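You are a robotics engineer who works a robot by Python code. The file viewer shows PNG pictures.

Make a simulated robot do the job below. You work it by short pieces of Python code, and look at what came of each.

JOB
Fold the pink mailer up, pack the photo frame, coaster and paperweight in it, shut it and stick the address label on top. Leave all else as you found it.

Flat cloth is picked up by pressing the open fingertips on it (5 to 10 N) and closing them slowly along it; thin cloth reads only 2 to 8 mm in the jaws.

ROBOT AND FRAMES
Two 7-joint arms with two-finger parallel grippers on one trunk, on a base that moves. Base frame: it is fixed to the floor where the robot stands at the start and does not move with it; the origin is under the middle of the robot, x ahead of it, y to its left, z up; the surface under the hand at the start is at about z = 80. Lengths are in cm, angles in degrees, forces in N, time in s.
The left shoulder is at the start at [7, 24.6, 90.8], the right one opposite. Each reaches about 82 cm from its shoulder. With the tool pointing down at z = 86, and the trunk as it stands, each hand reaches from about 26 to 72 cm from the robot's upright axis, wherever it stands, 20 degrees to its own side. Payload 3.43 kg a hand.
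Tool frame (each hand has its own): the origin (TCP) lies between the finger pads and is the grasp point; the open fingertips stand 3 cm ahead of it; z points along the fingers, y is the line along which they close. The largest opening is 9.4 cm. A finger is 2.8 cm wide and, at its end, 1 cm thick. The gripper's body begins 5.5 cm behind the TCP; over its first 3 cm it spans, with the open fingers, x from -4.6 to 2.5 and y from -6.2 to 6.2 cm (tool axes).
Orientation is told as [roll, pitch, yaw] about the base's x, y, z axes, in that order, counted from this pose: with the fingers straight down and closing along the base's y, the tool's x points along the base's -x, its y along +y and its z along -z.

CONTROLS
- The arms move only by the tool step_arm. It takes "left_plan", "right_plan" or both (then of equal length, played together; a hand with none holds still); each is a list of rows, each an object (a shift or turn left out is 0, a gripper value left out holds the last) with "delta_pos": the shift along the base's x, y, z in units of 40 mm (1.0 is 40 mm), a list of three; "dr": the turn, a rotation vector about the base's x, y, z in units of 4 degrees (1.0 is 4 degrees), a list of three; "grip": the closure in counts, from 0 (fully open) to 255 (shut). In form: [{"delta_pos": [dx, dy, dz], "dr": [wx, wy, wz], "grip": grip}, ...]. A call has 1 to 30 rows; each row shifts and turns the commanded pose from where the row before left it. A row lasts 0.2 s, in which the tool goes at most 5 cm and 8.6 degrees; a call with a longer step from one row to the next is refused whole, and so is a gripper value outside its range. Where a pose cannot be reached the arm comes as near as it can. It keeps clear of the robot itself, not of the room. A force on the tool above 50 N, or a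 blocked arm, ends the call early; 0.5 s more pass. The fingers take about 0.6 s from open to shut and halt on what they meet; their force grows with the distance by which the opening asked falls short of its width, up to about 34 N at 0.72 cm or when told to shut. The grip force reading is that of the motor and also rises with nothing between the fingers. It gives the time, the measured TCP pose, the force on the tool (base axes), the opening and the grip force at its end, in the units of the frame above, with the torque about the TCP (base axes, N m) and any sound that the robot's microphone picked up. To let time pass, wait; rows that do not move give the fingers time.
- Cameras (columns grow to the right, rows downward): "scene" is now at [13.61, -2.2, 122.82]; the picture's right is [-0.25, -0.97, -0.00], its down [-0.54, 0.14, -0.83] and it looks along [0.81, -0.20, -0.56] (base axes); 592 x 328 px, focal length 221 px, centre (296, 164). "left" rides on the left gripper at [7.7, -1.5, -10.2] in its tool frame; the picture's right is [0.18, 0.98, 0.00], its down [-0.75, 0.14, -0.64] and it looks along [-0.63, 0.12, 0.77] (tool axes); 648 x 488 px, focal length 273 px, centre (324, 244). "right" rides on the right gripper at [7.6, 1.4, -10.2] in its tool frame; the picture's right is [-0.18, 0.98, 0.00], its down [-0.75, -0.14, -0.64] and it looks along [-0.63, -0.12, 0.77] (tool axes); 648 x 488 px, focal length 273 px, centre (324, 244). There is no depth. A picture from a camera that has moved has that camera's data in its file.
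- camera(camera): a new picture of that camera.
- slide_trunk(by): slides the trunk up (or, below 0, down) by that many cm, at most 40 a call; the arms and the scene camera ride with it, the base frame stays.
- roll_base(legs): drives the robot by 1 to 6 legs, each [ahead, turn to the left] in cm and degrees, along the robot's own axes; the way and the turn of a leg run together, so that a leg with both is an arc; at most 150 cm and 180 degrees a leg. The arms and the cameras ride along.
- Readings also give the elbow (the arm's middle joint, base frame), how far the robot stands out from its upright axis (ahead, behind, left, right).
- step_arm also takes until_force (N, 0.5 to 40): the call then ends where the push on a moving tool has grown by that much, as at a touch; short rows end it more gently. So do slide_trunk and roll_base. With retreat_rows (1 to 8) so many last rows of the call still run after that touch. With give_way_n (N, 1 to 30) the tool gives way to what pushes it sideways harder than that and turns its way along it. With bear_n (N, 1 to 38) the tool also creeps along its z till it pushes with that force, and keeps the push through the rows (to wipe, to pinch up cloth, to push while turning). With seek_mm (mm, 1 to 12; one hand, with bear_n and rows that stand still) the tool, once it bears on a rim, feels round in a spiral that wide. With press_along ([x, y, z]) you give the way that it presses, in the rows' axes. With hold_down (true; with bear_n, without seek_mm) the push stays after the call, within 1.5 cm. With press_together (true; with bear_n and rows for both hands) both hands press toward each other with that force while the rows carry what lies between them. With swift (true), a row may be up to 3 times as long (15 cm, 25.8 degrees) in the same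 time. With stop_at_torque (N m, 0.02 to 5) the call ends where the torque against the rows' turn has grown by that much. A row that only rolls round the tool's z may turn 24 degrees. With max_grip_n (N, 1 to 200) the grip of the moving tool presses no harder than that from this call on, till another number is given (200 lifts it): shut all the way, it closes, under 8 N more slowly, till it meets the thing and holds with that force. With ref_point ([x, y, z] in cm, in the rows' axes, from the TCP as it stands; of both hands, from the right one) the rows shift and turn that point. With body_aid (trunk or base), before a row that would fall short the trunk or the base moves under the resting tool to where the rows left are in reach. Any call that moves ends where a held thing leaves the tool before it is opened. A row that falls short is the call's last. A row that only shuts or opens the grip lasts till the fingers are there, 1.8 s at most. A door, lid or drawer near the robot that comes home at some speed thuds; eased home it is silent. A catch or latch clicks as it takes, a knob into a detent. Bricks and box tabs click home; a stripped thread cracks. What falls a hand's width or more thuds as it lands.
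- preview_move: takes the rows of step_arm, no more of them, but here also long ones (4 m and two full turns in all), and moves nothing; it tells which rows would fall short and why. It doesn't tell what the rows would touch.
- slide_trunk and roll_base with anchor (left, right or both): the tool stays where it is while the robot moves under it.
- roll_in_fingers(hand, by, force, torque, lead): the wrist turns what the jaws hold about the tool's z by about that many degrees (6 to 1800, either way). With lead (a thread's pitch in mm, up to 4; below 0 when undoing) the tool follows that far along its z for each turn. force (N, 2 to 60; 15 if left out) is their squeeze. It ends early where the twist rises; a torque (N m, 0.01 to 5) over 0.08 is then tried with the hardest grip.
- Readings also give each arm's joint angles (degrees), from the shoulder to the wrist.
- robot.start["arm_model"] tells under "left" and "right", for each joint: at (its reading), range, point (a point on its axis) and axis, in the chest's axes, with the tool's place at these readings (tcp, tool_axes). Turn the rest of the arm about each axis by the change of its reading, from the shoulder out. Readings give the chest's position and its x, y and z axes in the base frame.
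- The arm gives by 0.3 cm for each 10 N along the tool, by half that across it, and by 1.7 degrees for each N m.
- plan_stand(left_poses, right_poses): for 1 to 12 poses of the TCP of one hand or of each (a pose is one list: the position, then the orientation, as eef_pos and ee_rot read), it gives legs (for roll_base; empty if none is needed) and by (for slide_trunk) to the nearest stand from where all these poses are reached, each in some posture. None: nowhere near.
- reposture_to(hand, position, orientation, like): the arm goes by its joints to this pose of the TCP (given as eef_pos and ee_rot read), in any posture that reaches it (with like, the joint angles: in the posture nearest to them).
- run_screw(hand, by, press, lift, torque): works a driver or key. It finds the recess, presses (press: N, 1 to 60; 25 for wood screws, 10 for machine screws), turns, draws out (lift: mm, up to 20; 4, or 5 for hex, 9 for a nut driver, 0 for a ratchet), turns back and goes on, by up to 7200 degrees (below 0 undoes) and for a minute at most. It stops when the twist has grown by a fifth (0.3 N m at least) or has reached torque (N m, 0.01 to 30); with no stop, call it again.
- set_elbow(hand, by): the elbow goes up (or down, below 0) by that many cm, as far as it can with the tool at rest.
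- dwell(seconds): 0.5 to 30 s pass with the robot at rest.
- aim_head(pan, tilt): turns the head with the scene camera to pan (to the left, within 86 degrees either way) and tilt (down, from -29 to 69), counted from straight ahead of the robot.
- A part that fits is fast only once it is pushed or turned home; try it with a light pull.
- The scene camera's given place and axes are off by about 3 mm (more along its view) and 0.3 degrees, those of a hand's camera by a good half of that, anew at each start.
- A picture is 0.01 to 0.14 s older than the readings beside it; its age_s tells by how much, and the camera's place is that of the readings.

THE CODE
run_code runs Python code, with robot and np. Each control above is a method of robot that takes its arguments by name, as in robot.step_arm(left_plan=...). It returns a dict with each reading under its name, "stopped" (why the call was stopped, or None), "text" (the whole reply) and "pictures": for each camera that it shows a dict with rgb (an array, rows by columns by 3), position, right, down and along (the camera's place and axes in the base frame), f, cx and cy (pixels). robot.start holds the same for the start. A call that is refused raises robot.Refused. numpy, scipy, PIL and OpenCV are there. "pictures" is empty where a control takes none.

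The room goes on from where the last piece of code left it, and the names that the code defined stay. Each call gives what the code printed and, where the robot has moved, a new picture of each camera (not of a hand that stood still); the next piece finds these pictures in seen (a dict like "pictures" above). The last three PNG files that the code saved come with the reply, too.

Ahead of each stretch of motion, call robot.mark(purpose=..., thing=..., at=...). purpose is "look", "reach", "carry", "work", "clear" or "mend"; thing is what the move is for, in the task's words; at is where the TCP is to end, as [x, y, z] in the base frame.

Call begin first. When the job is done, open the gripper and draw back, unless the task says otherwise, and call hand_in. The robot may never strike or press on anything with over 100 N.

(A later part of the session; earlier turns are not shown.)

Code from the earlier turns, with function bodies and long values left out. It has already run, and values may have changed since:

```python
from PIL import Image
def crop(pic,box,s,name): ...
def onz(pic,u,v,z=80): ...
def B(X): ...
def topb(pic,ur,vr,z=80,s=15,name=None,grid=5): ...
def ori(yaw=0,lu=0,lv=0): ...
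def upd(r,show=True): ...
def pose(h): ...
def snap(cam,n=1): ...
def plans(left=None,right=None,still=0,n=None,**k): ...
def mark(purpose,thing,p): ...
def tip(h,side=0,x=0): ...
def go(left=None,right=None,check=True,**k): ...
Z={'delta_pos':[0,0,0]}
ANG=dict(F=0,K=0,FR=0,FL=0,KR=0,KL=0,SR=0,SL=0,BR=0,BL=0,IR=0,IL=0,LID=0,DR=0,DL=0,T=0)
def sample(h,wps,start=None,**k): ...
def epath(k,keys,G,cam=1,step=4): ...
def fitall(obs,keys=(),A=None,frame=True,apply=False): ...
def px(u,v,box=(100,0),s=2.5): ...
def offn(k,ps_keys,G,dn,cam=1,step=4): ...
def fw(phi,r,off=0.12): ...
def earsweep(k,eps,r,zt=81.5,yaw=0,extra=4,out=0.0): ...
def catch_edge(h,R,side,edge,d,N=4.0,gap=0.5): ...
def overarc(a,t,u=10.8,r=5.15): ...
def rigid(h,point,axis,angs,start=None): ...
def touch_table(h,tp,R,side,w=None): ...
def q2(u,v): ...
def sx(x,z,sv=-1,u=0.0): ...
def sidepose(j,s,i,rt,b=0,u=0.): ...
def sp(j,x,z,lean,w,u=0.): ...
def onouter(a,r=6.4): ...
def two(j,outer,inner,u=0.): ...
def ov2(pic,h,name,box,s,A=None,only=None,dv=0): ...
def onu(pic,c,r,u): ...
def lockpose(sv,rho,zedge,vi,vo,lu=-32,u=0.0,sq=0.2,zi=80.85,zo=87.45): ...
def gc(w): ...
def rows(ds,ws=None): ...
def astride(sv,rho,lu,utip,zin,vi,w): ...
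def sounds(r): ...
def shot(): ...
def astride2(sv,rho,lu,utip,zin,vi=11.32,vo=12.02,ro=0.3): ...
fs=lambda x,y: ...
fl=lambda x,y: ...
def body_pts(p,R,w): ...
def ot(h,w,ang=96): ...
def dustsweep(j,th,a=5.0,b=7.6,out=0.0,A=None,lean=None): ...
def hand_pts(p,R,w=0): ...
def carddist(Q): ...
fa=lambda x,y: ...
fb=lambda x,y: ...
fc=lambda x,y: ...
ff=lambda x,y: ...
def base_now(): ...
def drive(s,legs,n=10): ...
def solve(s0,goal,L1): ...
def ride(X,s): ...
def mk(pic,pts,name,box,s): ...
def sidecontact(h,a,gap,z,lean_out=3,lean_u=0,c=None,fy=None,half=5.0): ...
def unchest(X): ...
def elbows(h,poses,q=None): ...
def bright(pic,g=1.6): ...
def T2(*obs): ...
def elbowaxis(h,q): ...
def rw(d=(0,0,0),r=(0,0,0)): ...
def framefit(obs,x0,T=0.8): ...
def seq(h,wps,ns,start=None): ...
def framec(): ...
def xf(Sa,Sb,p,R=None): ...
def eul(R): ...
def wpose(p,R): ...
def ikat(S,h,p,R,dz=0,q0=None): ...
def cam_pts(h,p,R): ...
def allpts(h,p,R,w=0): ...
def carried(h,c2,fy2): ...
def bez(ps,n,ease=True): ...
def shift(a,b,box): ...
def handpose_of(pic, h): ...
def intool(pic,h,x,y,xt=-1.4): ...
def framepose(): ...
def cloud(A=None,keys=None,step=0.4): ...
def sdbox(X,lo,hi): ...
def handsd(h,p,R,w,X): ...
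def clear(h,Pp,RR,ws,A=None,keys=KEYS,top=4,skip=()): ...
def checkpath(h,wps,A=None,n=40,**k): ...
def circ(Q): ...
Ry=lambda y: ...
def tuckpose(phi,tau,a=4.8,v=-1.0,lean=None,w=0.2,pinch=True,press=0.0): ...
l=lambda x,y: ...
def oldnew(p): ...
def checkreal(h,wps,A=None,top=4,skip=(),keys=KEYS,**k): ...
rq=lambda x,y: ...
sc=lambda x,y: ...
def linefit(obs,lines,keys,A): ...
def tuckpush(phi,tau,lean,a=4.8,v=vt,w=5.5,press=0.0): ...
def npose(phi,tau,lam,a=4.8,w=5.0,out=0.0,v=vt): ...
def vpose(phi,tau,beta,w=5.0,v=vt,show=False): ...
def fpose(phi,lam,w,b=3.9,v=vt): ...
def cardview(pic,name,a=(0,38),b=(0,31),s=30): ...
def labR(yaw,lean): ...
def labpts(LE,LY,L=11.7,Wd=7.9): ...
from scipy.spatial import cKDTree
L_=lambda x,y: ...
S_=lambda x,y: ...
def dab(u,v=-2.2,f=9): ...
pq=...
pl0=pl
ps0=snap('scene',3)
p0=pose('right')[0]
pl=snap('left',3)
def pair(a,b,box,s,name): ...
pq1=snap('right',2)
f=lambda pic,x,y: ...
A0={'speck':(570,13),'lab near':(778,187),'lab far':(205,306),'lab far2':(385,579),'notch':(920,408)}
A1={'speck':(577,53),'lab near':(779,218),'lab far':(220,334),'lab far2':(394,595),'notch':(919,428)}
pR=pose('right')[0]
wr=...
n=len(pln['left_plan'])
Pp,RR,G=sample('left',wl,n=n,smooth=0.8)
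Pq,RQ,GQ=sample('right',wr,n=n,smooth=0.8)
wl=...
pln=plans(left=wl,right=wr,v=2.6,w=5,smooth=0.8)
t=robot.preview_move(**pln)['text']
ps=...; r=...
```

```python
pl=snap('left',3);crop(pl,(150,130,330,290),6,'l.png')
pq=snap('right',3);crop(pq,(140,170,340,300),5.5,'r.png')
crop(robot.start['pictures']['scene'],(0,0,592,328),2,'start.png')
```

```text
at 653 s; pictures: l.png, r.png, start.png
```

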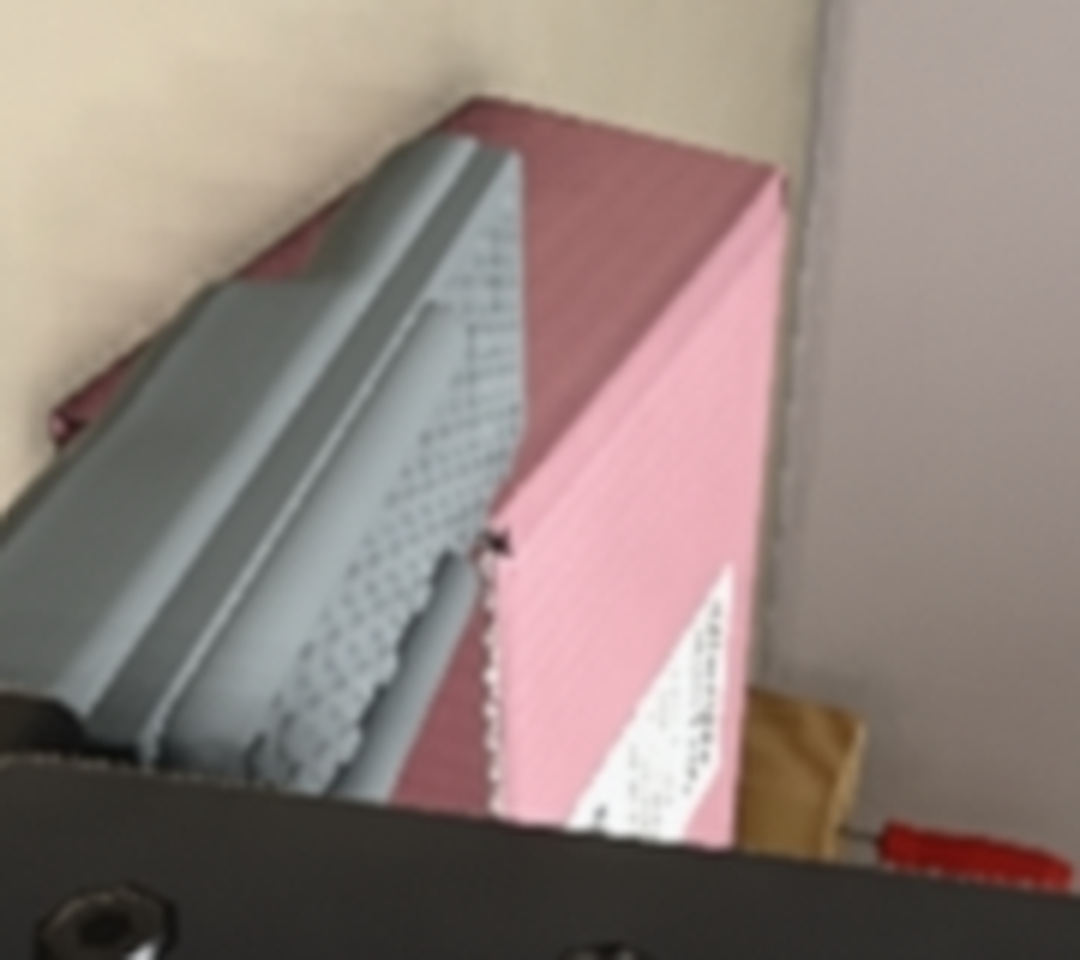

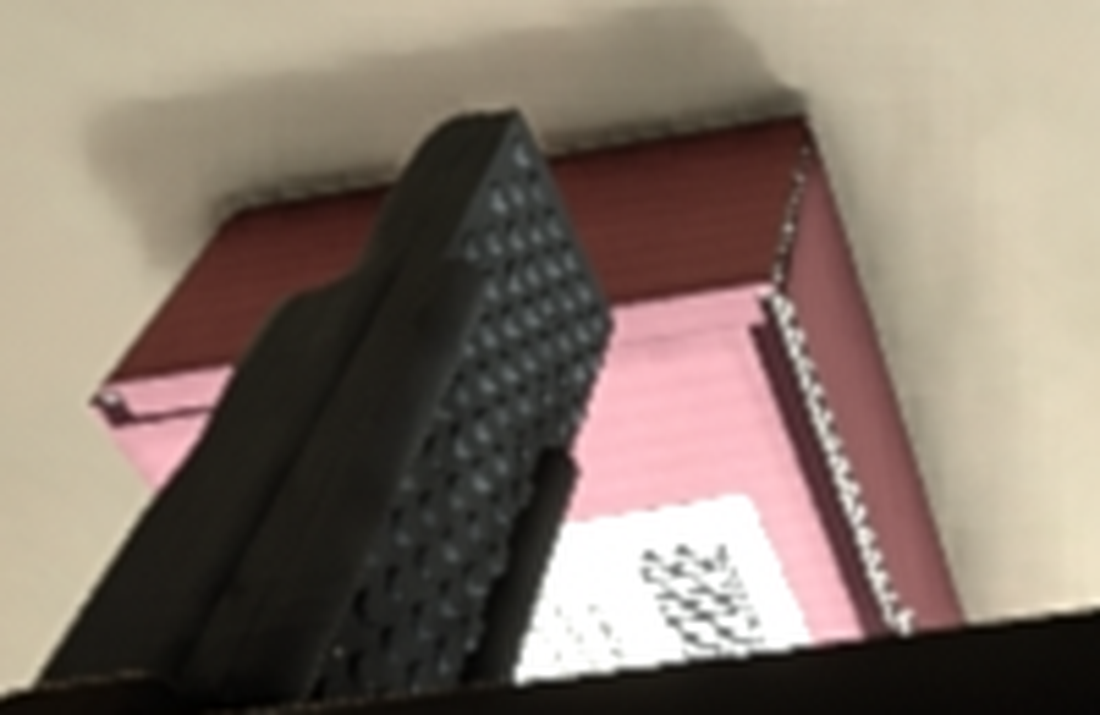

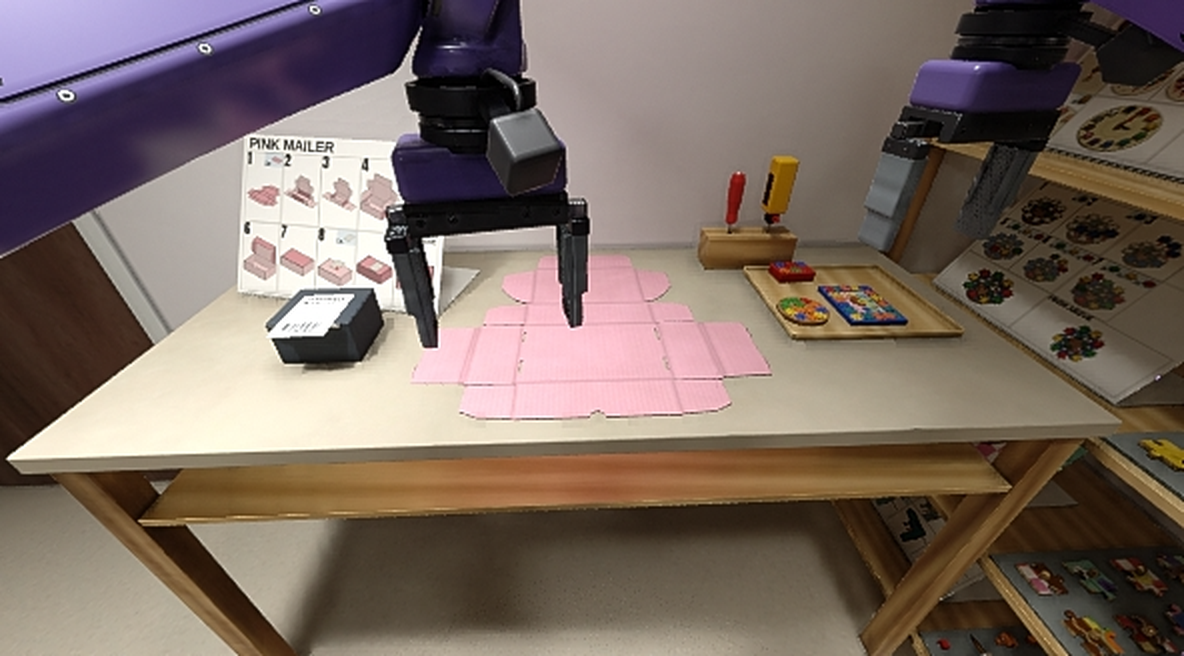

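Request:
hand_in()

```text
Handed in.
```

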